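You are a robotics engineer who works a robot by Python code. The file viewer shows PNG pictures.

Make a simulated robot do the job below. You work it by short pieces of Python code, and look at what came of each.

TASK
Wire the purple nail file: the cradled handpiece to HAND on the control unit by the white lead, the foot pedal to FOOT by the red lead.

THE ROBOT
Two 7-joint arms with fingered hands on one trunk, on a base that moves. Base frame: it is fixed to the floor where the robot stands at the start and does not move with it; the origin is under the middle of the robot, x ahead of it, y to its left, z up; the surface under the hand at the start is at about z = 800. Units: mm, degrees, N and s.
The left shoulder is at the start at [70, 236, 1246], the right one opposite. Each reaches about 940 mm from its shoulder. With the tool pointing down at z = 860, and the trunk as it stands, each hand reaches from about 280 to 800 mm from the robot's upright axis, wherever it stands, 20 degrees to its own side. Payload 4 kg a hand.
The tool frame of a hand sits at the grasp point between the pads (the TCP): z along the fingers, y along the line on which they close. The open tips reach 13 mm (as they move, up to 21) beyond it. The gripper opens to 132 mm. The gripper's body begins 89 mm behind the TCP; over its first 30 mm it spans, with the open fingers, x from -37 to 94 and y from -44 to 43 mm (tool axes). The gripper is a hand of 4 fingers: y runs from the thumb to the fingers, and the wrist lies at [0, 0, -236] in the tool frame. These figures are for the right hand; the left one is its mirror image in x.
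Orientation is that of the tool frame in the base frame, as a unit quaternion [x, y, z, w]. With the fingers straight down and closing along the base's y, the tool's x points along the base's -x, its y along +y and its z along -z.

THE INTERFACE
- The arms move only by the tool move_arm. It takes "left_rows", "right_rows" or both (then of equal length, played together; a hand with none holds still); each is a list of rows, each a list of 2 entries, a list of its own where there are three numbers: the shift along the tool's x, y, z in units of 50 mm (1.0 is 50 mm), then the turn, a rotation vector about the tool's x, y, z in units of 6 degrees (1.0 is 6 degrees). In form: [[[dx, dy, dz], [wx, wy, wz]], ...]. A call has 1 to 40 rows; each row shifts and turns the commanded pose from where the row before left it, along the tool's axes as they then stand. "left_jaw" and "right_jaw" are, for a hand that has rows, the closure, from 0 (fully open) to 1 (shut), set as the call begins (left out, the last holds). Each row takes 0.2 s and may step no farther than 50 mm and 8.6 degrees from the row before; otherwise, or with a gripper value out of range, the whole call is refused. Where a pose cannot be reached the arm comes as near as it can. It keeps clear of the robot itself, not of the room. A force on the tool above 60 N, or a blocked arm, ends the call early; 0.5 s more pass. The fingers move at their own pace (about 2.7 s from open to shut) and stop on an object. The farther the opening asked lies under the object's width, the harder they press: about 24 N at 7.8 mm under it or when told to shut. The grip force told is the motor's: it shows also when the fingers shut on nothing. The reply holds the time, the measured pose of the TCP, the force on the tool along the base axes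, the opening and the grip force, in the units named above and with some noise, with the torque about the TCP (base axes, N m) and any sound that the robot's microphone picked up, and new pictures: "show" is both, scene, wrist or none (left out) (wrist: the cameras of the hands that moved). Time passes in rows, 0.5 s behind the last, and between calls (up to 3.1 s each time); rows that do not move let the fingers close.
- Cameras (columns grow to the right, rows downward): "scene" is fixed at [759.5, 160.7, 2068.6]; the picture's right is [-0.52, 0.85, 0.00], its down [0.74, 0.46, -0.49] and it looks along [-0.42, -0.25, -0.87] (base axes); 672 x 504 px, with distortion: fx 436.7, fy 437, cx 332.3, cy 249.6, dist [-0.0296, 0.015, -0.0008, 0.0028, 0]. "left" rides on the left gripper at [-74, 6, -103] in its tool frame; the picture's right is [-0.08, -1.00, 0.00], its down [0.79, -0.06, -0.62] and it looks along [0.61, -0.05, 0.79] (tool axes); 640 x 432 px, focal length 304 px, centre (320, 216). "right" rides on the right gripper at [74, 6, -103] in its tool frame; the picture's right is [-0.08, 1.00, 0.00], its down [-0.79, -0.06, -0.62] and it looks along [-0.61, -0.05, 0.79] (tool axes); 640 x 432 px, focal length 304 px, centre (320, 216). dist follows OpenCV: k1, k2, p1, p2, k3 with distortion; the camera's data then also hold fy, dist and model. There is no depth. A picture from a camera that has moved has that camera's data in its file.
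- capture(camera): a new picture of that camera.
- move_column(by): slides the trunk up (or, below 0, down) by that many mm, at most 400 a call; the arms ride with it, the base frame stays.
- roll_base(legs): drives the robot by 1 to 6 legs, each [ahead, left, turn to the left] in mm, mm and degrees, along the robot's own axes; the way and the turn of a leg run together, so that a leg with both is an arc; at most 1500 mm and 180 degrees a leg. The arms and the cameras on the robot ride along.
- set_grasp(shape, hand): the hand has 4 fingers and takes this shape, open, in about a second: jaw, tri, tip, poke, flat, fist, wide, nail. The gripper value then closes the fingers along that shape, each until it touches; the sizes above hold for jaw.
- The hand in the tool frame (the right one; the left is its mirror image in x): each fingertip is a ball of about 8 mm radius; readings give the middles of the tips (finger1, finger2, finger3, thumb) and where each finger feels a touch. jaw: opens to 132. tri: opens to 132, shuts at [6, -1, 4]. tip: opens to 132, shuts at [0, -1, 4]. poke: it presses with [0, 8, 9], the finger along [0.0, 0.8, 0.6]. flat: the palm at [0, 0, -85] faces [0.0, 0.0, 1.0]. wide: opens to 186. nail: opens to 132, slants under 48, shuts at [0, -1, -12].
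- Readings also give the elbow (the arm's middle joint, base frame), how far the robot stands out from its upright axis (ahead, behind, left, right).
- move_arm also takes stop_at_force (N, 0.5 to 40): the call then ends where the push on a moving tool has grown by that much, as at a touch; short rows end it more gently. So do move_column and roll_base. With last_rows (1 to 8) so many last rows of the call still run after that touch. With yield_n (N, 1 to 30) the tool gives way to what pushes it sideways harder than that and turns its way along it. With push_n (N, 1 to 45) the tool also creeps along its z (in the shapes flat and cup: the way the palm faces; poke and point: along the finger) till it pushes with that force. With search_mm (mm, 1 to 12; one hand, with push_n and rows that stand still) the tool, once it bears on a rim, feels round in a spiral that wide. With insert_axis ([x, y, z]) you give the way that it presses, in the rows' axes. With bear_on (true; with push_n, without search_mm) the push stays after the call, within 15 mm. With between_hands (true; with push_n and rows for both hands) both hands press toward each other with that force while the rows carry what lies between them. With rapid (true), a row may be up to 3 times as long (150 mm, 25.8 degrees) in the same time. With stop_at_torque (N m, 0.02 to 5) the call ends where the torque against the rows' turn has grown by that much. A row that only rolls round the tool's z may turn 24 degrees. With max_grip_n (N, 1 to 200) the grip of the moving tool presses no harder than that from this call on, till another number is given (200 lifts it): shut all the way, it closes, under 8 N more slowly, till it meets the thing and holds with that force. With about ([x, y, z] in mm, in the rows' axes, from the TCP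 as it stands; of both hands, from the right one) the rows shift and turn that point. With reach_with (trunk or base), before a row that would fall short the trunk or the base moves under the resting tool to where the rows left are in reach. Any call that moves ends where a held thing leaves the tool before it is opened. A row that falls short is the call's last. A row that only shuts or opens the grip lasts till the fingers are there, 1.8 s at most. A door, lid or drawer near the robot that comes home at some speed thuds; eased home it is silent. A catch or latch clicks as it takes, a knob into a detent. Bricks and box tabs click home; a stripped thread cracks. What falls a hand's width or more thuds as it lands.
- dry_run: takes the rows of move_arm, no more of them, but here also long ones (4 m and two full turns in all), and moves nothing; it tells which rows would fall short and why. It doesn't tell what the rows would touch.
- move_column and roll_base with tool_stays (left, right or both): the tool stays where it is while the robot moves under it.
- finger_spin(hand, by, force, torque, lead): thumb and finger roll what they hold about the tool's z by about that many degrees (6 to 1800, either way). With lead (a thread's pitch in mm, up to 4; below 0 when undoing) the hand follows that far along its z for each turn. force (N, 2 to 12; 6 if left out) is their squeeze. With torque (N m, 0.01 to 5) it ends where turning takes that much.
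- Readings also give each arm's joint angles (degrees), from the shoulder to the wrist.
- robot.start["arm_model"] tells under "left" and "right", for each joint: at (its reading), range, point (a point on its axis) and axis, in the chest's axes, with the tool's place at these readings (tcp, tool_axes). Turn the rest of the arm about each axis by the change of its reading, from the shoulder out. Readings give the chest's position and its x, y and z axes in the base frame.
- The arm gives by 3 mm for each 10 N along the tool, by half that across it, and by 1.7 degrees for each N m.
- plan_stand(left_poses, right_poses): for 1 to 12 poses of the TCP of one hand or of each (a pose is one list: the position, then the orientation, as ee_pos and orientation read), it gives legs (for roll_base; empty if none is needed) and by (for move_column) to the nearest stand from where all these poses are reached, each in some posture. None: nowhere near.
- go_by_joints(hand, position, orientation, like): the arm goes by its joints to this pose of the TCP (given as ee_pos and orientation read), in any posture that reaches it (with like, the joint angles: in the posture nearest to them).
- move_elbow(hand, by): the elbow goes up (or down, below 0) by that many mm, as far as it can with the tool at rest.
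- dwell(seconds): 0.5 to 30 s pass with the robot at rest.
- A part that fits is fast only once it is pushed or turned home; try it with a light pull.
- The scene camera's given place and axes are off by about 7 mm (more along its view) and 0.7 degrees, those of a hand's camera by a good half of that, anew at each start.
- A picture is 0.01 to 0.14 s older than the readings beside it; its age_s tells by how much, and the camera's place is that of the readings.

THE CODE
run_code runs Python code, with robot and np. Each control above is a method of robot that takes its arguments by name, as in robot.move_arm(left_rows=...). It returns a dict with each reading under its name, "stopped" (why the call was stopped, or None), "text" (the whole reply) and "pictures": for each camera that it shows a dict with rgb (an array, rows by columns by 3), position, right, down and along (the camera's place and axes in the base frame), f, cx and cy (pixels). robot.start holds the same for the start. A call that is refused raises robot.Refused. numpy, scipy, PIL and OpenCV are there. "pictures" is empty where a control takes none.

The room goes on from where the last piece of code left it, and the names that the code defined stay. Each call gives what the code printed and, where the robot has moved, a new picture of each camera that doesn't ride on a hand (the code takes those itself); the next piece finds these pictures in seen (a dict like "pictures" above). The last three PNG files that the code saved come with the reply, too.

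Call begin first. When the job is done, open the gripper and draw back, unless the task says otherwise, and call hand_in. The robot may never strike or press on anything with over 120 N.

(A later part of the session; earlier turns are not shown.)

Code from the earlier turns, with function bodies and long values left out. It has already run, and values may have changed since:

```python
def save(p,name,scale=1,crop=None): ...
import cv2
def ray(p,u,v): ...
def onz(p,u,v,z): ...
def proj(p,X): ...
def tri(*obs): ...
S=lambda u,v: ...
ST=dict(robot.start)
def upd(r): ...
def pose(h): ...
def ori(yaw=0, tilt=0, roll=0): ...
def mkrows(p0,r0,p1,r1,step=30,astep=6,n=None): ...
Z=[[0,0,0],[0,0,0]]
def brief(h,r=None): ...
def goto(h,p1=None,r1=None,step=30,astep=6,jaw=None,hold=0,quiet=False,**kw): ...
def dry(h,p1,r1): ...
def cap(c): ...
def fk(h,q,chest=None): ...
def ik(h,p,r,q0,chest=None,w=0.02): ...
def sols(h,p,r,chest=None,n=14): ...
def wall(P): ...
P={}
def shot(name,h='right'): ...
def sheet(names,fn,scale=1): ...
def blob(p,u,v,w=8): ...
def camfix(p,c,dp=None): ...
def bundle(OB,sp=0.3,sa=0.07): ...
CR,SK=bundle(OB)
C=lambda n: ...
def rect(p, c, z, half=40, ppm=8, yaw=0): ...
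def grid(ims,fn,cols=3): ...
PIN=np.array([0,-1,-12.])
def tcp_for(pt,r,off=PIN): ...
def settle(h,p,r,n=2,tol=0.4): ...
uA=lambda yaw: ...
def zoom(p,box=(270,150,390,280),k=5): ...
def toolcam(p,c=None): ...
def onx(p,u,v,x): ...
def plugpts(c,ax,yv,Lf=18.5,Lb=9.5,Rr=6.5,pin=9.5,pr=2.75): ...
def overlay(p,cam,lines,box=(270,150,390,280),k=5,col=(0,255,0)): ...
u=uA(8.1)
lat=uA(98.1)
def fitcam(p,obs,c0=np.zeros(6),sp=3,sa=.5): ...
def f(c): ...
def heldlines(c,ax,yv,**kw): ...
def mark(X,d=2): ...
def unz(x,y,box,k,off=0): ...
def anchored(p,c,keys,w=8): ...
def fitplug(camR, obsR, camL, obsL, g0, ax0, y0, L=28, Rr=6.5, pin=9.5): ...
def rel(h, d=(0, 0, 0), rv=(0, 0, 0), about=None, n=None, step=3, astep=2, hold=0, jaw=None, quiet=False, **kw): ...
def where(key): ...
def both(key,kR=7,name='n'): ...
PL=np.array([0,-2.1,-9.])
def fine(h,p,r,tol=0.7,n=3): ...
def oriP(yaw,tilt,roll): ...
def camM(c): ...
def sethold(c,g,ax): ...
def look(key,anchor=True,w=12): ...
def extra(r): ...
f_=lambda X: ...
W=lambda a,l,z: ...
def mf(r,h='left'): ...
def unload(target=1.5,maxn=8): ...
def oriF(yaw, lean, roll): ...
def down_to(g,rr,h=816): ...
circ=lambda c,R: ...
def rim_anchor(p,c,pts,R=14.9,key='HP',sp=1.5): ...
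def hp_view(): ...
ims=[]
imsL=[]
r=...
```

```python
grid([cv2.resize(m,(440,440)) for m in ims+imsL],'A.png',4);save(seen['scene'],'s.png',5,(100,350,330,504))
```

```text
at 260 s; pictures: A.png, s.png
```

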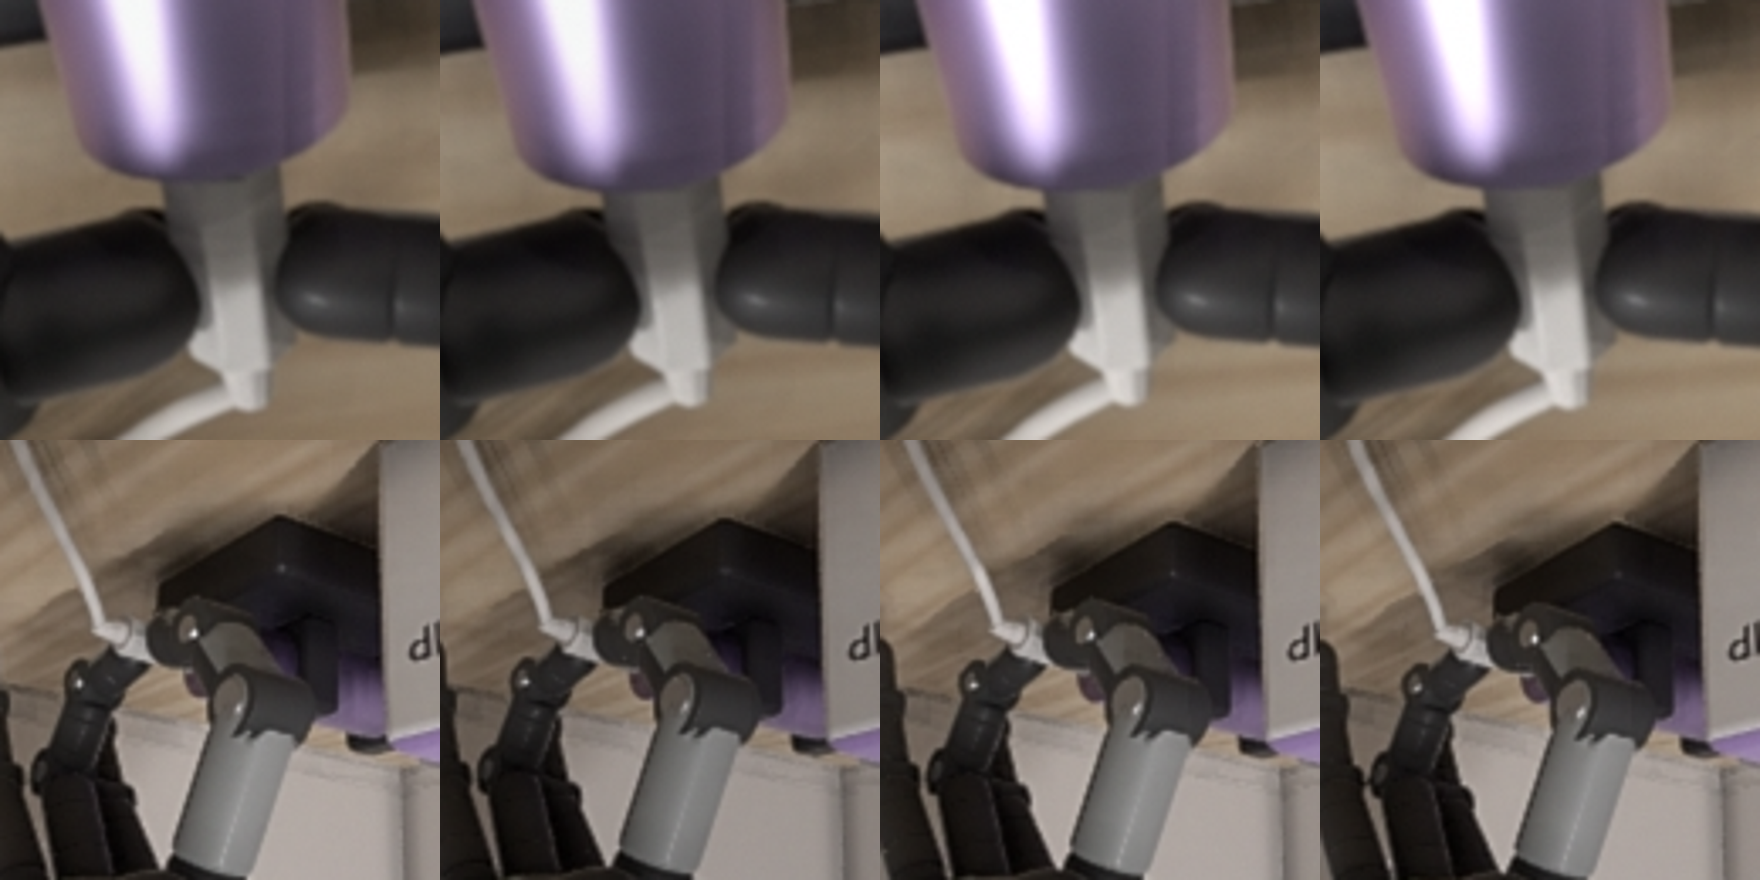

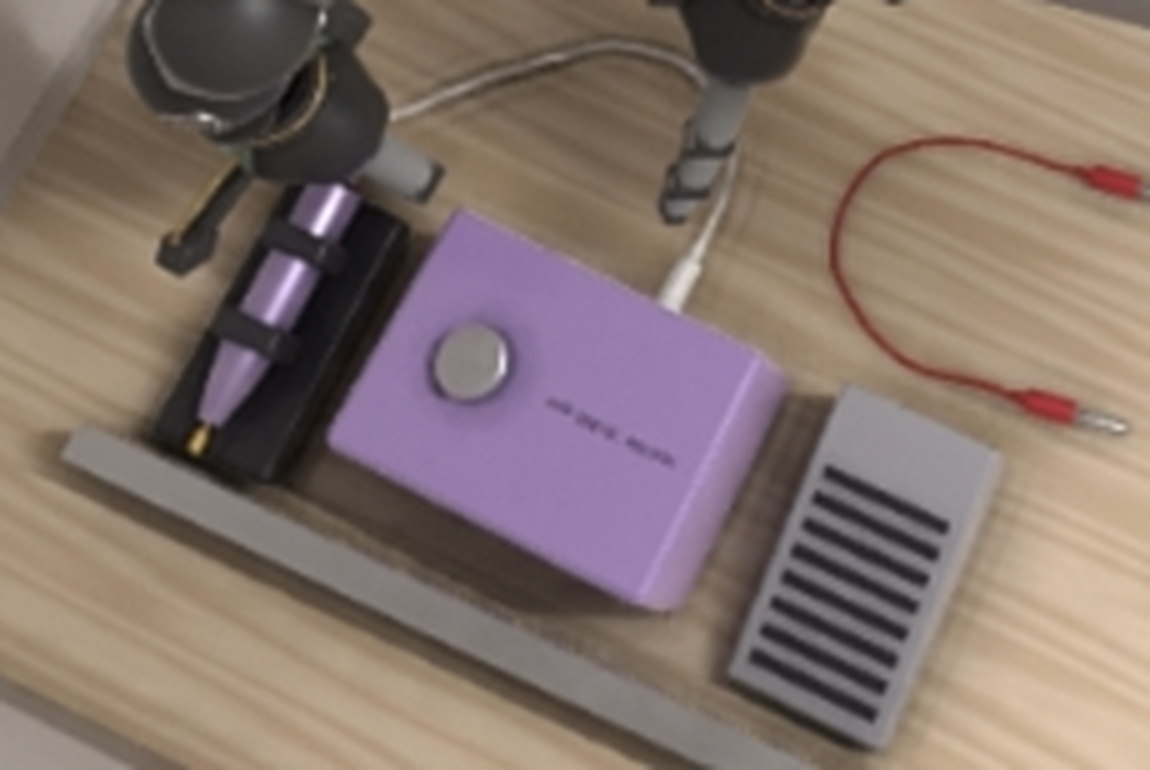

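```python
ims=[];imsL=[]
for i in range(4):
    r=rel('right',u*2.5,step=0.7,hold=3,stop_at_force=9);where('HP');extra(r)
    ims.append(zoom(shot('n'),(255,135,385,265),3));imsL.append(zoom(cap('left'),(265,150,395,280),3))
    if 'heard' in r['text'] or r['stopped'] or r['right_mean force'][0]<-16: break
grid(ims+imsL,'A.png',len(ims))
```

```text
right t 261.3 pos [ 766.5 -391.1  828.5] yaw,tilt,roll [-173.3    0.     2.8] F [-5.8, -1.3, 0.3] T [0.01, -0.05, 0.0] open 6.2 grip 16.1 stopped None
shoulder rel HP [ 6.6  0.2 -1.9] axis [1.0, -0.0, -0.002]
['right_mean force: [-6.41, -0.84, 0.65]', 'right_touch: [-, [-0.3, 3.6, -11.9], -, [-0.3, -8.1, -12.4]]']
right t 262.9 pos [ 770.3 -391.2  829. ] yaw,tilt,roll [-173.3   -0.1    2.8] F [-3.7, -0.5, 1.0] T [0.01, -0.05, 0.02] open 6.2 grip 15.8 stopped None
shoulder rel HP [10.3 -0.4 -1.4] axis [1.0, -0.0, 0.0]
['right_mean force: [-4.83, -0.8, 0.94]', 'right_touch: [-, [0.6, 4.9, -11.0], -, [-0.9, -8.1, -12.0]]']
right t 264.5 pos [ 771.6 -392.3  830.5] yaw,tilt,roll [-173.3   -0.1    2.8] F [-7.6, 0.0, 0.4] T [0.02, -0.08, 0.03] open 6.2 grip 16.2 stopped None
shoulder rel HP [11.4 -1.7  0.1] axis [1.0, -0.0, 0.0]
['right_mean force: [-7.03, -0.29, 0.37]', 'right_touch: [-, [0.1, 3.3, -10.4], -, [-0.4, -7.8, -12.5]]']
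right t 266.1 pos [ 772.3 -392.7  831.1] yaw,tilt,roll [-173.3    0.     2.8] F [-12.2, -1.0, 1.8] T [0.05, -0.14, 0.06] open 6.2 grip 16.4 stopped None
shoulder rel HP [12.1 -2.2  0.7] axis [1.0, -0.0, -0.002]
['right_mean force: [-11.91, -1.44, 0.95]', 'right_touch: [-, [0.2, 3.7, -10.4], -, [-0.4, -8.5, -12.2]]']
at 266 s; pictures: scene, A.png
```

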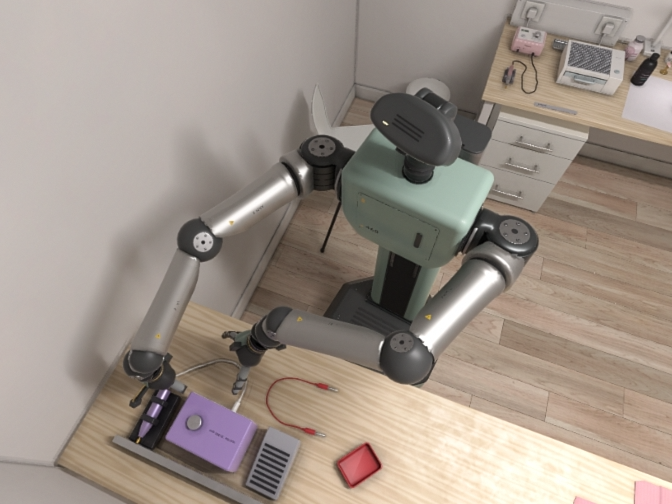

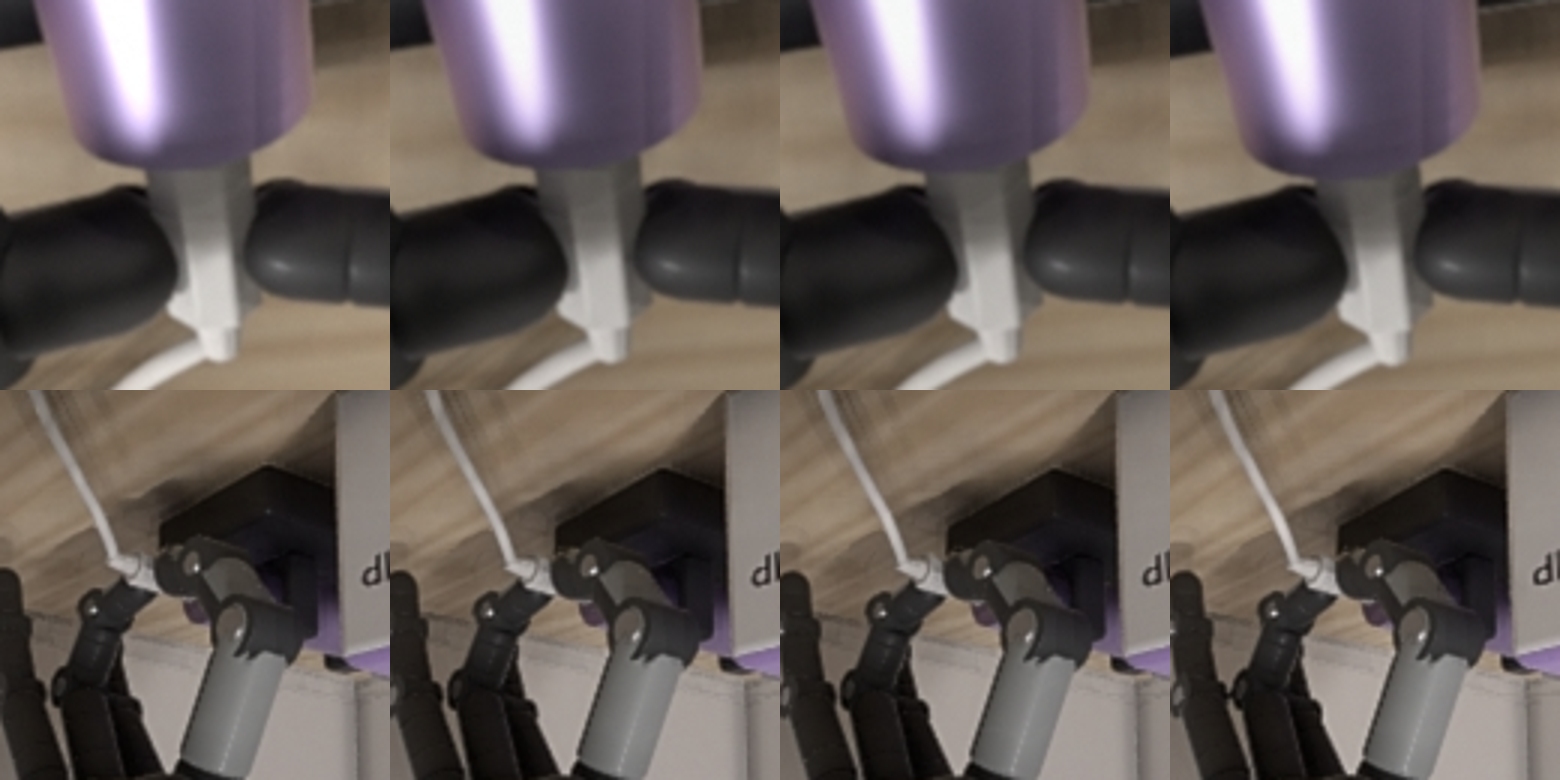

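```python
ims=[];imsL=[]
for i in range(4):
    r=rel('right',u*2.0,step=0.7,hold=3,stop_at_force=9,jaw=1.0,max_grip_n=22);where('HP');extra(r)
    ims.append(zoom(shot('n'),(255,135,385,265),3));imsL.append(zoom(cap('left'),(265,150,395,280),3))
    if r['stopped'] or r['right_mean force'][0]<-17: break
grid(ims+imsL,'A.png',len(ims))
```

```text
right t 267.5 pos [ 775.1 -390.5  829.3] yaw,tilt,roll [-173.3    0.     2.8] F [-8.9, -1.0, 1.0] T [0.02, -0.12, 0.04] open 6.0 grip 21.6 stopped None
shoulder rel HP [15.2 -0.4 -1.1] axis [1.0, -0.0, -0.002]
['right_mean force: [-8.91, -0.96, 1.16]', 'right_touch: [-, [0.0, 3.3, -11.0], -, [0.4, -9.0, -12.1]]', 'heard: snap']
right t 268.9 pos [ 775.4 -390.4  829.4] yaw,tilt,roll [-173.3    0.     2.8] F [-10.8, -1.4, 1.9] T [-0.02, -0.12, 0.04] open 6.0 grip 22.2 stopped None
shoulder rel HP [15.5 -0.4 -1. ] axis [1.0, -0.0, -0.002]
['right_mean force: [-10.71, -1.36, 2.03]', 'right_touch: [-, [-0.2, 4.2, -11.5], -, [-0.5, -7.7, -13.3]]']
right t 270.3 pos [ 776.2 -392.   829.4] yaw,tilt,roll [-173.2    0.2    2.7] F [-17.7, -1.8, 3.4] T [0.02, -0.19, 0.12] open 5.9 grip 22.4 stopped None
shoulder rel HP [16.1 -2.  -1. ] axis [1.0, 0.002, -0.004]
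['right_mean force: [-17.54, -1.96, 2.87]', 'right_touch: [-, [0.4, 4.7, -11.7], -, [0.0, -8.0, -12.8]]']
at 270 s; pictures: scene, A.png
```

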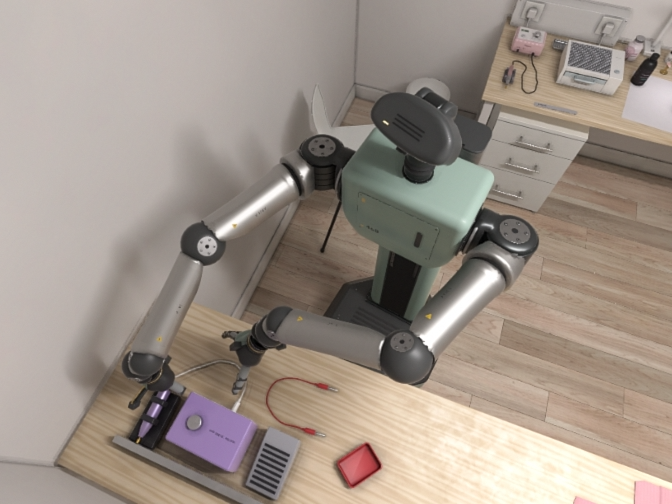

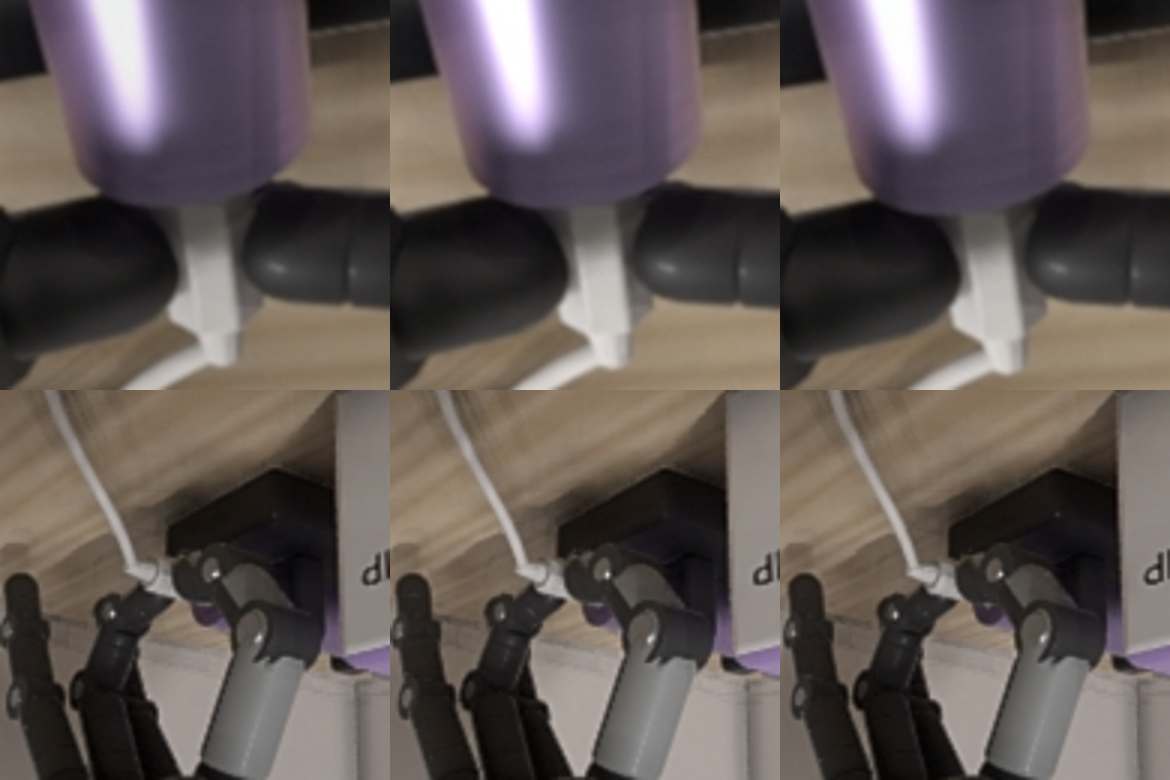

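```python
unload(1.5)
ims=[zoom(shot('n'),(255,135,385,265),4)]
rel('right',u*0.5,n=2)
r=rel('right',[0,0,0],n=5,jaw=0.84);extra(r)
ims.append(zoom(shot('n'),(255,135,385,265),4))
rel('right',[0,0,30],step=4,stop_at_force=3)
ims.append(zoom(shot('n'),(255,105,385,235),4))
rel('right',-u*25+[0,0,70],step=12,stop_at_force=4)
grid(ims,'A.png',3);save(shot('Lv','left'),'l.png',4,(230,90,560,260))
```

```text
back 4.0 [-7.41, -0.28, 1.11] None
back 2.9 [-0.88, -2.16, -1.0] None
back 0.9 [1.65, -1.69, -1.21] None
right t 275.5 pos [ 775.5 -391.   830.1] yaw,tilt,roll [-173.2    0.     2.6] F [2.3, -0.3, 0.3] T [0.03, 0.03, 0.0] open 6.0 grip 21.9 stopped None
right t 277.7 pos [ 775.  -389.9  829.4] yaw,tilt,roll [-173.2   -0.1    2.6] F [0.5, -0.7, -0.1] T [-0.01, 0.03, -0.02] open 22.2 grip 0.0 stopped None
['right_mean force: [0.5, 0.01, 0.37]']
right t 279.8 pos [ 774.5 -390.9  860.1] yaw,tilt,roll [-173.2   -0.1    2.6] F [-0.6, -0.5, -0.1] T [0.01, 0.0, 0.01] open 22.2 grip 0.1 stopped None
right t 283.3 pos [ 750.2 -393.8  929.7] yaw,tilt,roll [-173.2   -0.1    2.6] F [0.3, -0.1, 1.0] T [-0.01, 0.02, 0.0] open 22.2 grip 0.0 stopped None
at 283 s; pictures: scene, A.png, l.png
```

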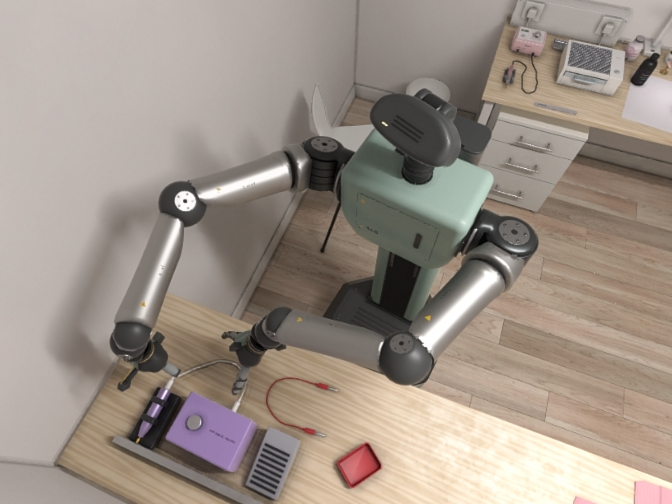

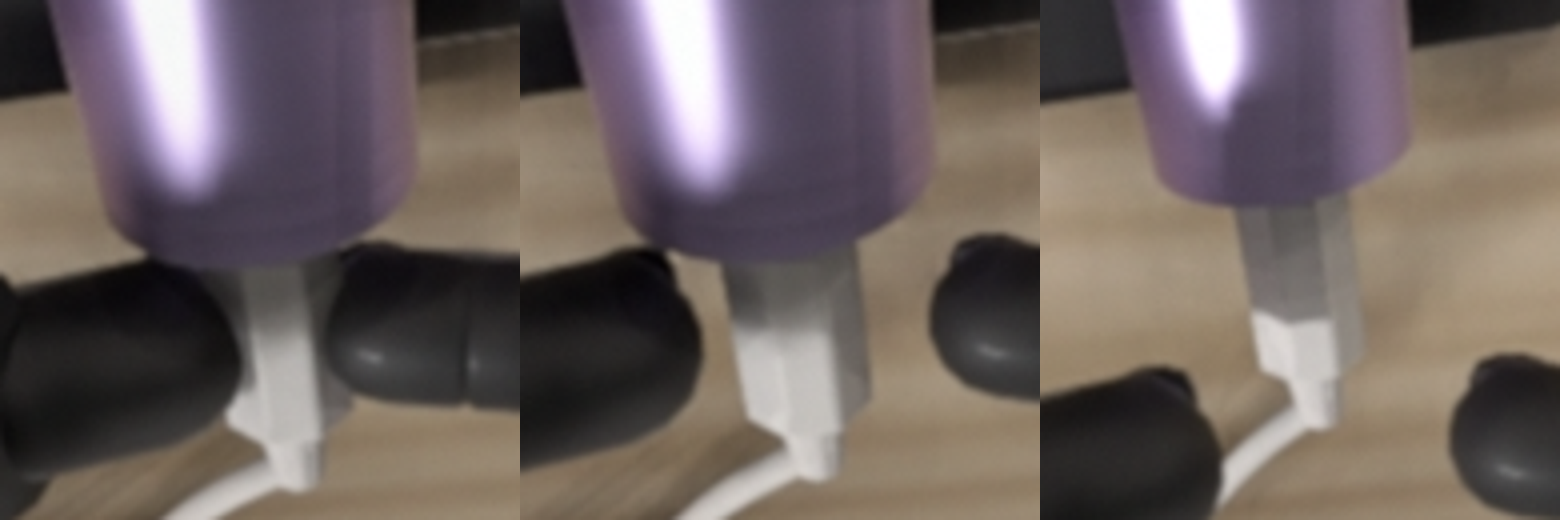

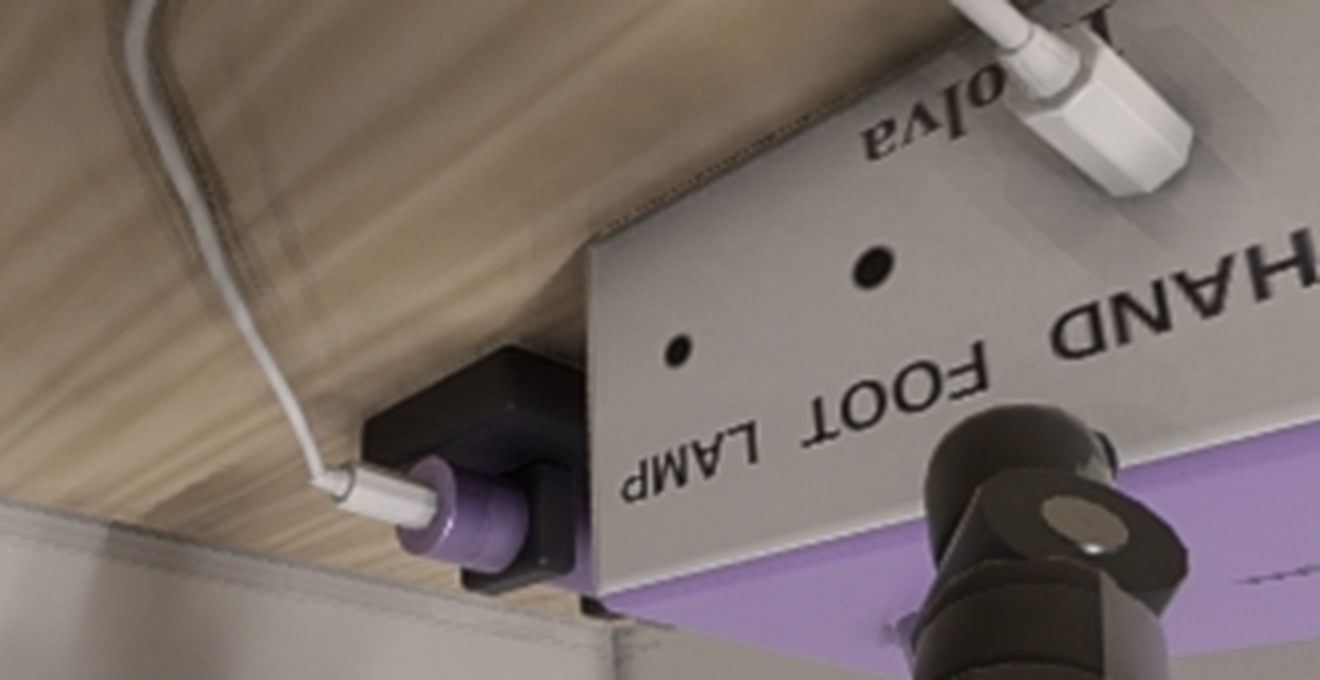

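```python
goto('left',[600,-120,990],None,step=20)
goto('left',[560,280,1040],ori(115,-30),step=30)
goto('right',[680,-290,965],None,step=20)
goto('right',None,ori(100,0),astep=7.5);goto('right',[660,-230,930],ori(8,15),astep=7.5,step=20,jaw=0.0,hold=6);print(ST['right_joint angles'])
shot('w1')
goto('right',[660,-110,930],ori(8,5),step=20,hold=2);shot('w2')
goto('right',[640,30,930],ori(45,0),step=20,hold=2);shot('w3')
goto('right',[610,30,930],ori(100,0),step=20,hold=2);shot('w4');print(ST['right_joint angles'])
sheet(['w1','w2','w3','w4'],'sh.png')
```

```text
left t 285.4 pos [ 600.1 -117.9  989.7] yaw,tilt,roll [130.4 -33.1  -0.1] F [0.3, 0.0, -0.3] T [0.03, 0.01, 0.01] open 131.8 grip 0.1 stopped None
left t 289.4 pos [ 558.2  279.1 1038.7] yaw,tilt,roll [115.  -29.7   0. ] F [0.1, -0.3, -0.2] T [0.01, 0.0, 0.0] open 131.8 grip 0.1 stopped None
right t 291.8 pos [ 679.3 -292.1  964. ] yaw,tilt,roll [-173.2   -0.1    2.8] F [-0.4, 0.3, -0.6] T [-0.02, 0.0, -0.03] open 22.2 grip 0.1 stopped None
right t 294.6 pos [ 679.3 -291.5  964.5] yaw,tilt,roll [99.8 -0.5  0.2] F [0.2, 0.3, -0.3] T [-0.04, 0.01, -0.02] open 22.2 grip 0.1 stopped None
right t 298.4 pos [ 660.1 -232.4  929. ] yaw,tilt,roll [ 8.  15.1  0.4] F [-0.5, -0.4, 0.4] T [-0.01, -0.03, 0.0] open 131.3 grip 0.0 stopped None
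[101.1, 47.0, -106.4, 108.2, -70.2, -7.4, 52.8]
right t 300.4 pos [ 660.  -108.7  929. ] yaw,tilt,roll [ 7.9  4.9 -0.1] F [-0.5, -0.3, -0.3] T [-0.01, -0.02, -0.01] open 131.3 grip 0.1 stopped None
right t 302.7 pos [640.4  27.7 929.6] yaw,tilt,roll [45.2  0.1 -0.1] F [0.2, 0.7, 0.0] T [0.0, 0.03, -0.02] open 131.3 grip 0.1 stopped None
right t 305.1 pos [608.6  34.6 931.2] yaw,tilt,roll [99.9 -0.  -0.2] F [-0.1, 0.2, 0.3] T [0.03, -0.02, 0.01] open 131.3 grip 0.0 stopped None
[110.7, -0.2, -119.0, 87.9, -61.5, 21.4, -11.1]
at 305 s; pictures: scene, sh.png
```

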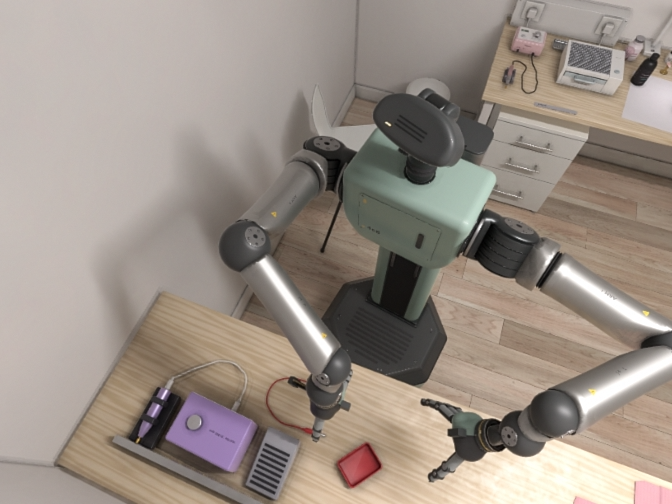

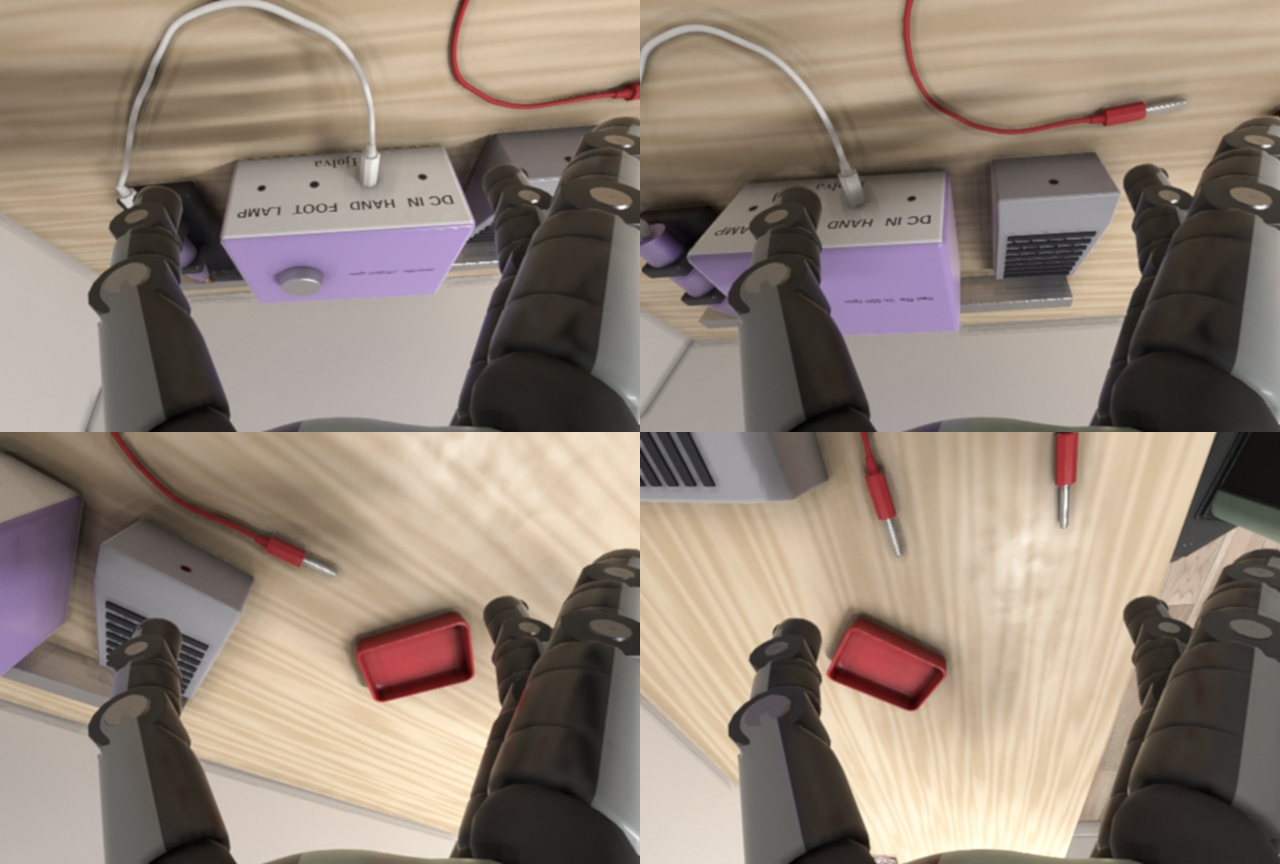

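```python
gF=onz(C('w4'),880-640,495-432,807.5);gN=onz(C('w4'),1066-640,458-432,807.5);print(gF,gN)
grid([rect(C(n),gF,807.5,50,5,104) for n in ('w2','w3','w4')]+[rect(C('w4'),gN,807.5,50,5,100),rect(C('w4'),gF+[20,0,0],866,50,5,104),rect(C('w3'),gF+[20,0,0],866,50,5,104)],'A.png',3)
for k,uv in dict(LAMP=(261,188),FOOT=(314,184),DC=(422,176)).items(): print(k,onz(C('w1'),*blob(P['w1'],*uv,7),840),SK[k])
print('DC',onz(C('w2'),*blob(P['w2'],271,198,7),840),'PED',onz(C('w2'),*blob(P['w2'],413,182,7),840),onz(C('w3'),*blob(P['w3'],186,137,7),840))
print('pedal top corner',tri((C('w2'),1120-640,195),(C('w3'),240,612-432),(C('w4'),790-640,499-432)))
```

```text
[670.7  10.7 807.5] [550.2 -21.6 807.5]
LAMP [ 751.9 -276.1  840. ] [ 750.7 -277.3  839.8]
FOOT [ 746.2 -232.8  840. ] [ 744.4 -233.8  840. ]
DC [ 734.6 -146.   840. ] [ 732.  -146.8  840.2]
DC [ 733.9 -145.6  840. ] PED [711.7 -36.8 840. ] [710.7 -39.1 840. ]
pedal top corner (array([705.8,   4.9, 859.6]), [0.9, 2.1, 1.2])
at 305 s; pictures: A.png
```

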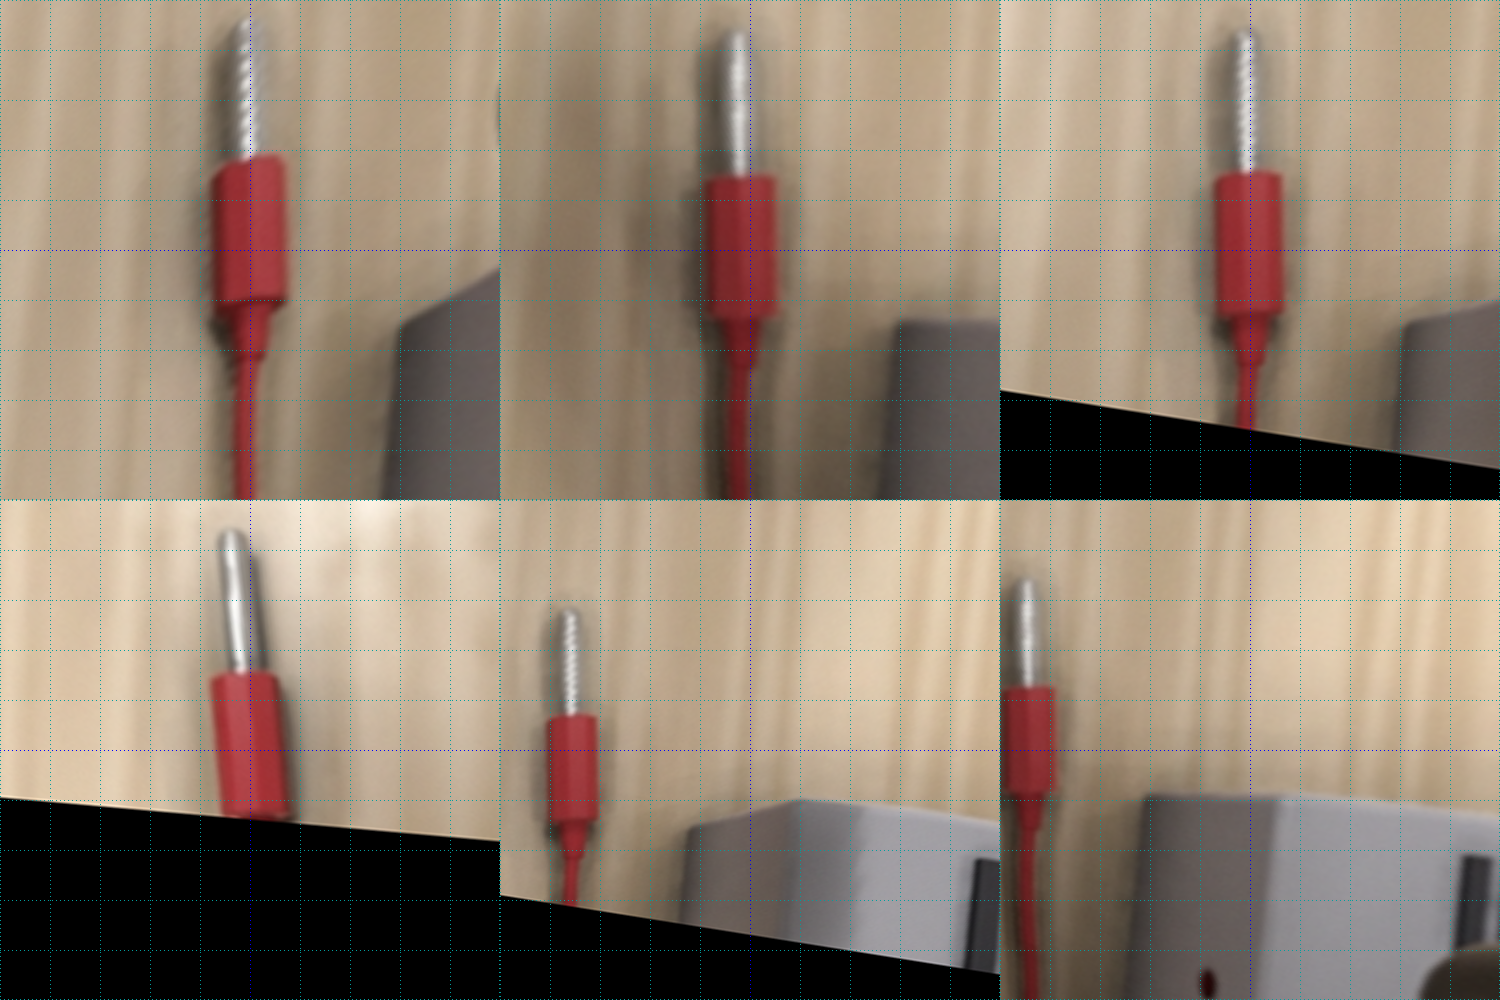

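```python
gF=np.array([670.2,11.5,807.5])+uA(104.5)*2.5
rF=ori(106,0,3)
goto('right',tcp_for([gF[0],gF[1],905],rF),rF,step=15,jaw=0.81,hold=8)
goto('right',tcp_for([gF[0],gF[1],880],rF),rF,step=8,hold=1,stop_at_force=3)
print(ST['right_opening'],ST['right_joint angles'])
shot('x');save(P['x'],'r.png',2);grid([rect(C('x'),gF,807.5,50,6,104.5)],'A.png',1)
t,q=pose('right');print('pinch',t+q.apply(PIN),gF)
```

```text
right t 307.9 pos [668.9  12.2 892.4] yaw,tilt,roll [105.9   0.    3.2] F [-0.2, 0.3, -0.2] T [0.03, -0.02, 0.01] open 24.8 grip 0.1 stopped None
right t 309.4 pos [668.   13.9 871.8] yaw,tilt,roll [105.9   0.    3.2] F [0.4, 0.9, 0.1] T [-0.01, -0.02, -0.02] open 24.7 grip 0.0 stopped None
24.7 [102.7, -5.2, -127.2, 68.2, -59.4, 27.9, -29.6]
pinch [669.6  14.3 883.7] [669.6  13.9 807.5]
at 309 s; pictures: scene, r.png, A.png
```

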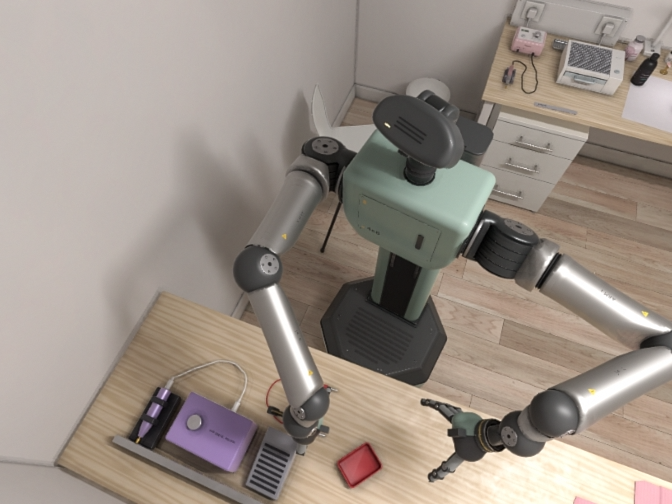

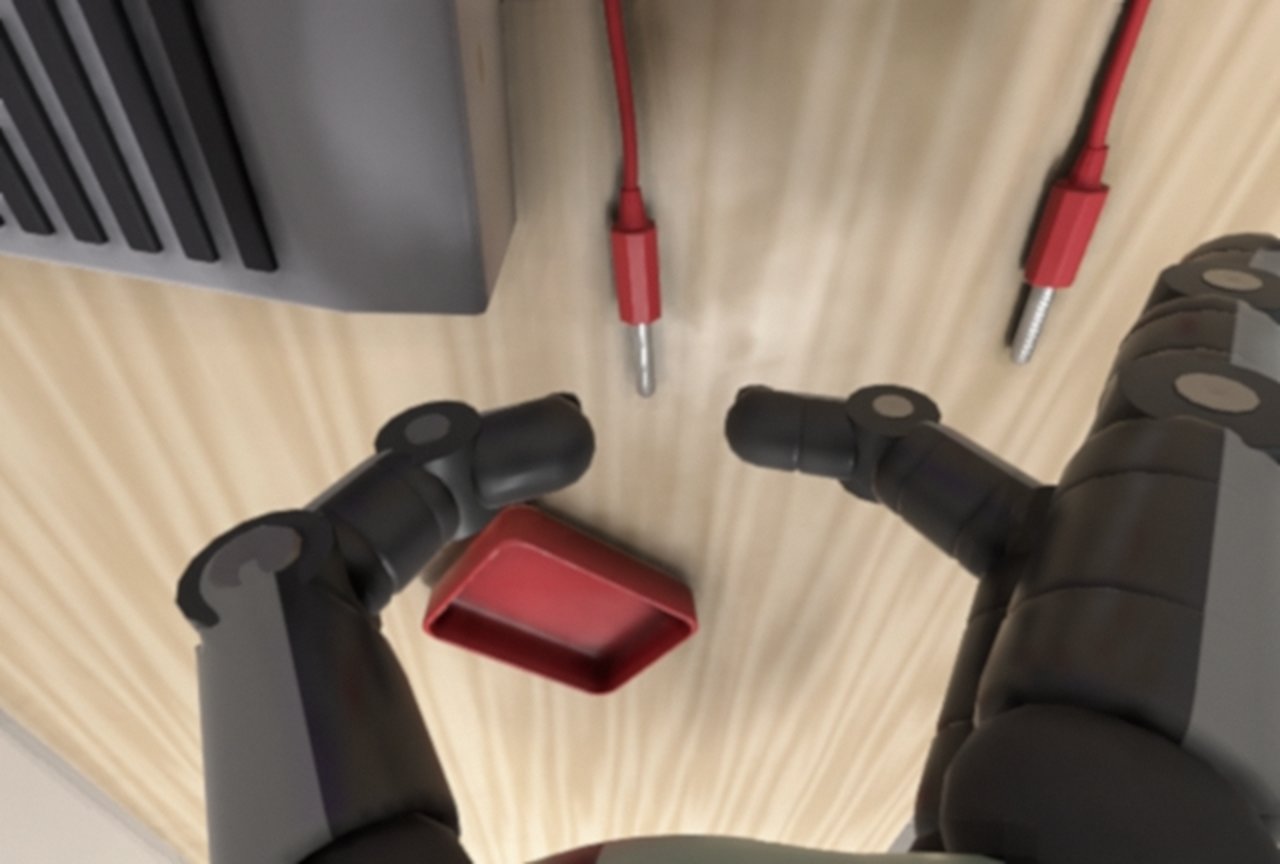

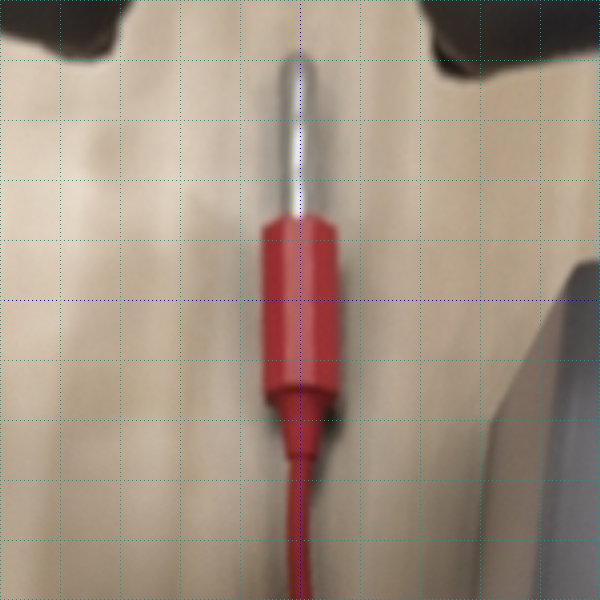

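```python
gF=gF-uA(104.5)*0.7
goto('right',tcp_for([gF[0],gF[1],838],rF),rF,step=5,stop_at_force=2.5)
if not ST['stopped']:
    down_to(gF,rF)
shot('x');save(P['x'],'r.png',2)
```

```text
right t 311.9 pos [667.6  12.  823.6] yaw,tilt,roll [105.9   0.    2.6] F [-0.1, 0.1, 0.5] T [-0.01, -0.01, 0.0] open 24.7 grip 0.0 stopped None
right t 313.4 pos [670.2  12.7 803.6] yaw,tilt,roll [106.3  -0.    3.3] F [-0.5, -0.4, -0.3] T [0.02, -0.01, 0.0] open 24.7 grip 0.0 stopped None
right t 314.7 pos [668.8  13.1 797.8] yaw,tilt,roll [106.3   0.    3.2] F [-0.8, -0.8, 1.0] T [-0.02, -0.03, 0.01] open 24.8 grip 0.1 stopped stopped in row 4 (right hand): the force on the tool changed by as much as was asked; the commanded pose now lies on the row's line, as far along as the tool got
[None, None, None, [-1.0, -22.7, -3.9]]
right t 315.9 pos [668.9  12.9 797.4] yaw,tilt,roll [106.3   0.    3.2] F [1.2, 0.3, 3.1] T [0.04, -0.05, -0.03] open 25.2 grip 0.1 stopped None
[None, None, None, [0.0, -23.1, -2.9]]
pinch [670.5  13.4 809.3] [669.7  13.2 807.5]
at 316 s; pictures: scene, r.png
```

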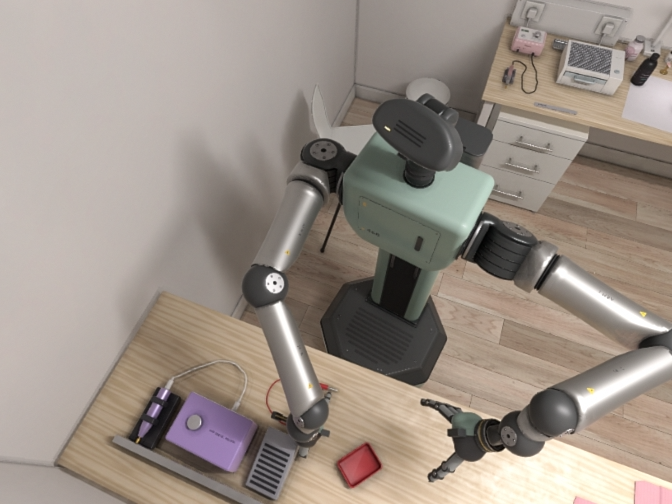

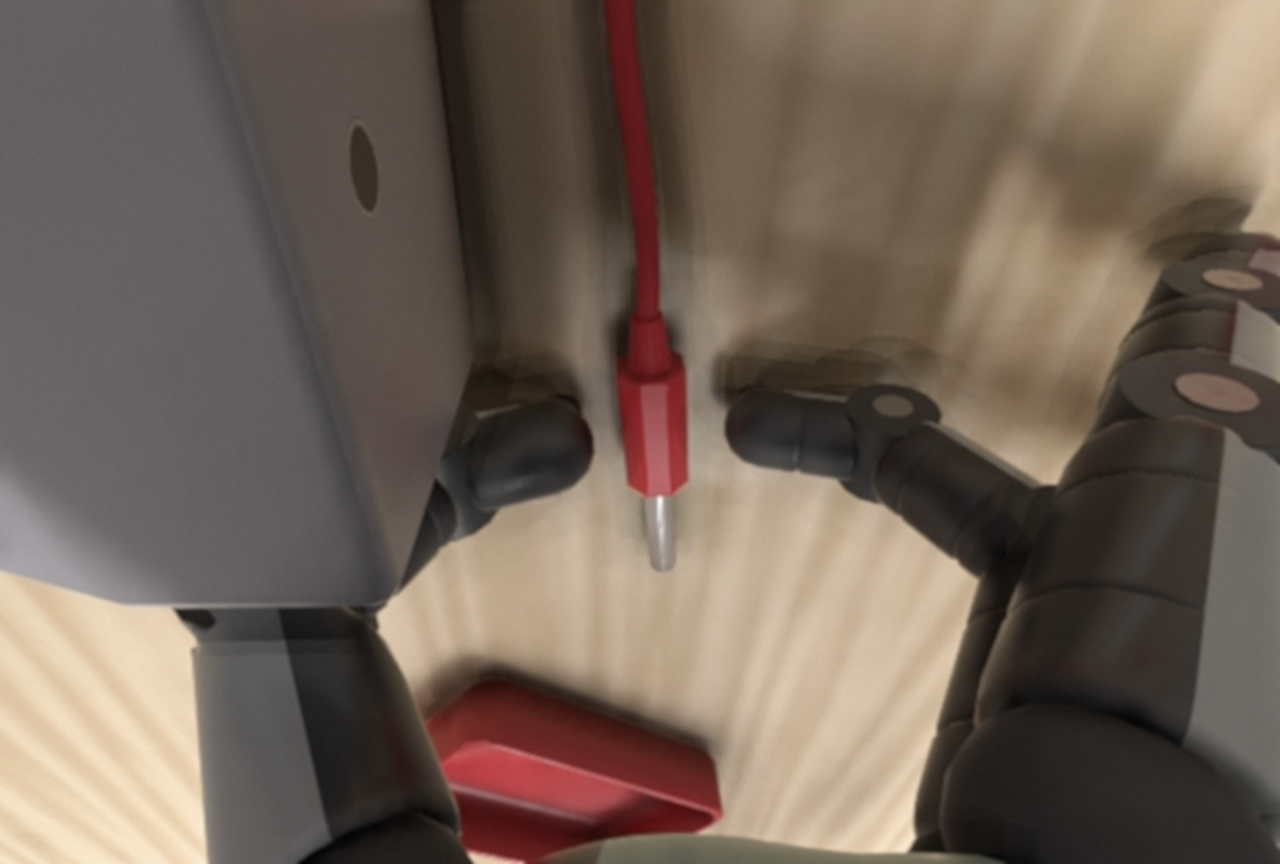

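```python
r=upd(robot.move_arm(right_rows=[Z]*6,right_jaw=1.0,push_n=3,max_grip_n=5));brief('right');print(ST['right_fingertips'],r.get('right_touch'))
ims=[zoom(shot('u2'),(270,140,390,300),4)]
rel('right',[0,0,24]+uA(104)*1,step=6,hold=1);ims.append(zoom(shot('u3'),(270,140,390,300),4))
r=upd(robot.move_arm(right_rows=[Z]*4,right_jaw=1.0,max_grip_n=12));brief('right');print(ST['right_fingertips'],r.get('right_touch'))
ims.append(zoom(shot('u4'),(270,140,390,300),4))
grid(ims,'A.png',3)
```

```text
right t 318.1 pos [668.3  12.7 797.4] yaw,tilt,roll [106.2  -0.1   3.5] F [-2.1, -1.1, 2.8] T [-0.06, 0.16, 0.01] open 8.9 grip 4.6 stopped None
[[22.9, 92.7, -4.3], [0.4, 10.8, -10.8], [-22.9, 92.6, -3.7], [-0.5, -15.5, -13.3]] [[22.3, 92.5, 3.3], [0.5, 4.8, -11.1], [-22.5, 93.7, 4.2], [-0.1, -10.1, -10.4]]
right t 319.4 pos [667.9  12.6 820. ] yaw,tilt,roll [106.2   0.    3.2] F [-0.1, 0.2, 0.0] T [0.0, 0.0, 0.02] open 8.9 grip 5.2 stopped None
right t 320.4 pos [667.8  12.7 819.6] yaw,tilt,roll [106.2   0.    3.2] F [0.5, -0.1, -0.2] T [0.0, 0.01, -0.02] open 7.5 grip 12.5 stopped None
[[23.6, 84.7, 1.2], [0.7, 11.4, -11.7], [-23.3, 84.5, 1.1], [0.0, -15.1, -12.6]] [None, [-0.3, 5.0, -10.6], None, [1.1, -8.2, -13.2]]
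at 320 s; pictures: scene, A.png
```

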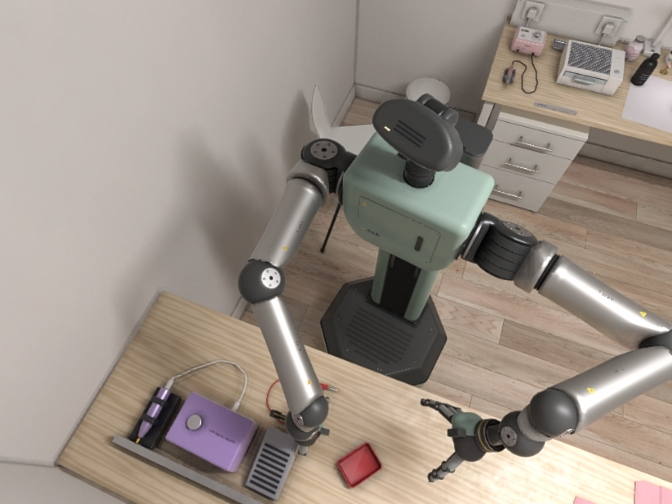

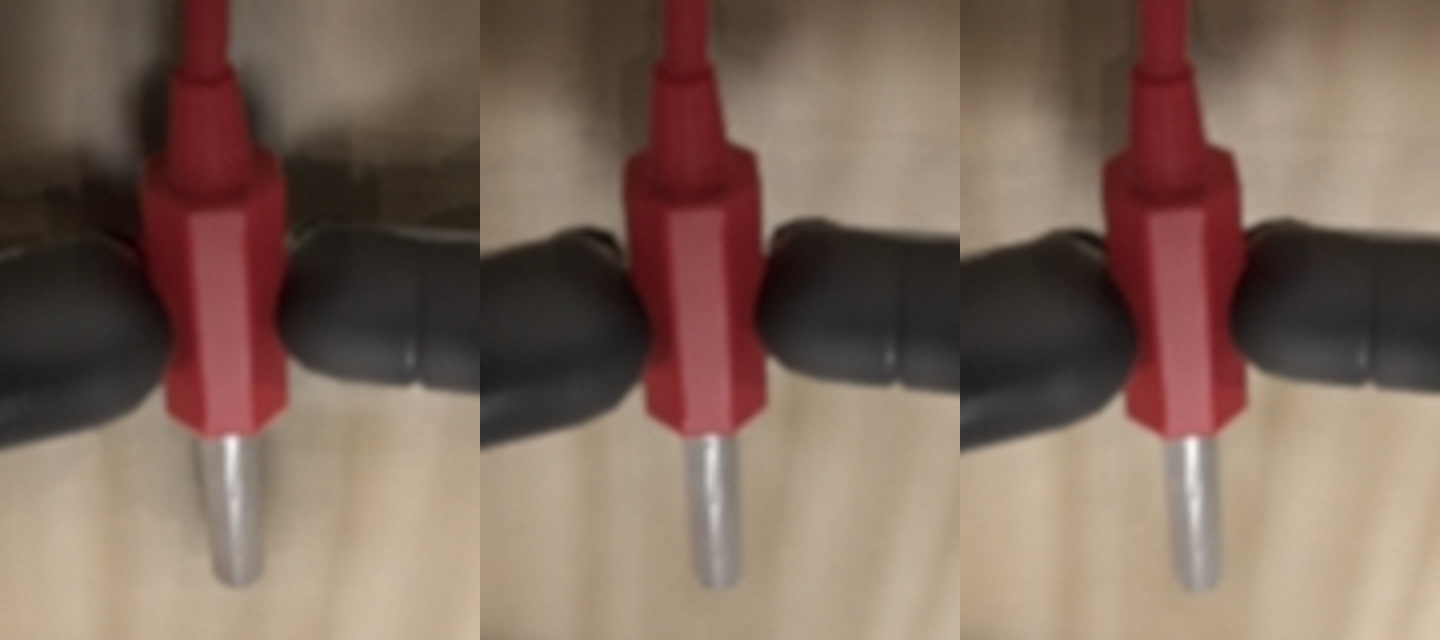

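```python
rel('right',[-8,0,50],step=8,stop_at_force=4)
r2=ori(60,0,5);goto('right',tcp_for([650,-45,880],r2,PL),r2,step=10,astep=4)
r3=ori(15,0,10);goto('right',tcp_for([650,-100,860],r3,PL),r3,step=10,astep=4)
goto('right',tcp_for([650,-100,817],r3,PL),r3,step=7,stop_at_force=3)
save(shot('o'),'r.png',2)
```

```text
right t 322.8 pos [659.4  13.7 869.4] yaw,tilt,roll [106.4   0.    3.2] F [-0.4, -0.7, 0.1] T [-0.02, 0.0, -0.01] open 7.5 grip 12.1 stopped None
right t 325.6 pos [648.6 -43.9 870. ] yaw,tilt,roll [60.  -0.   4.8] F [0.0, 0.2, -0.4] T [-0.02, 0.02, 0.02] open 7.5 grip 11.8 stopped None
right t 328.5 pos [648.7 -96.5 853.2] yaw,tilt,roll [14.9 -0.4 10.1] F [-0.2, 0.4, -0.6] T [-0.06, -0.03, -0.01] open 7.5 grip 11.6 stopped None
right t 330.8 pos [648.9 -95.6 809.4] yaw,tilt,roll [15.1  0.1 10.2] F [-0.2, 0.4, -0.2] T [0.02, 0.01, -0.01] open 7.5 grip 12.0 stopped None
at 331 s; pictures: scene, r.png
```

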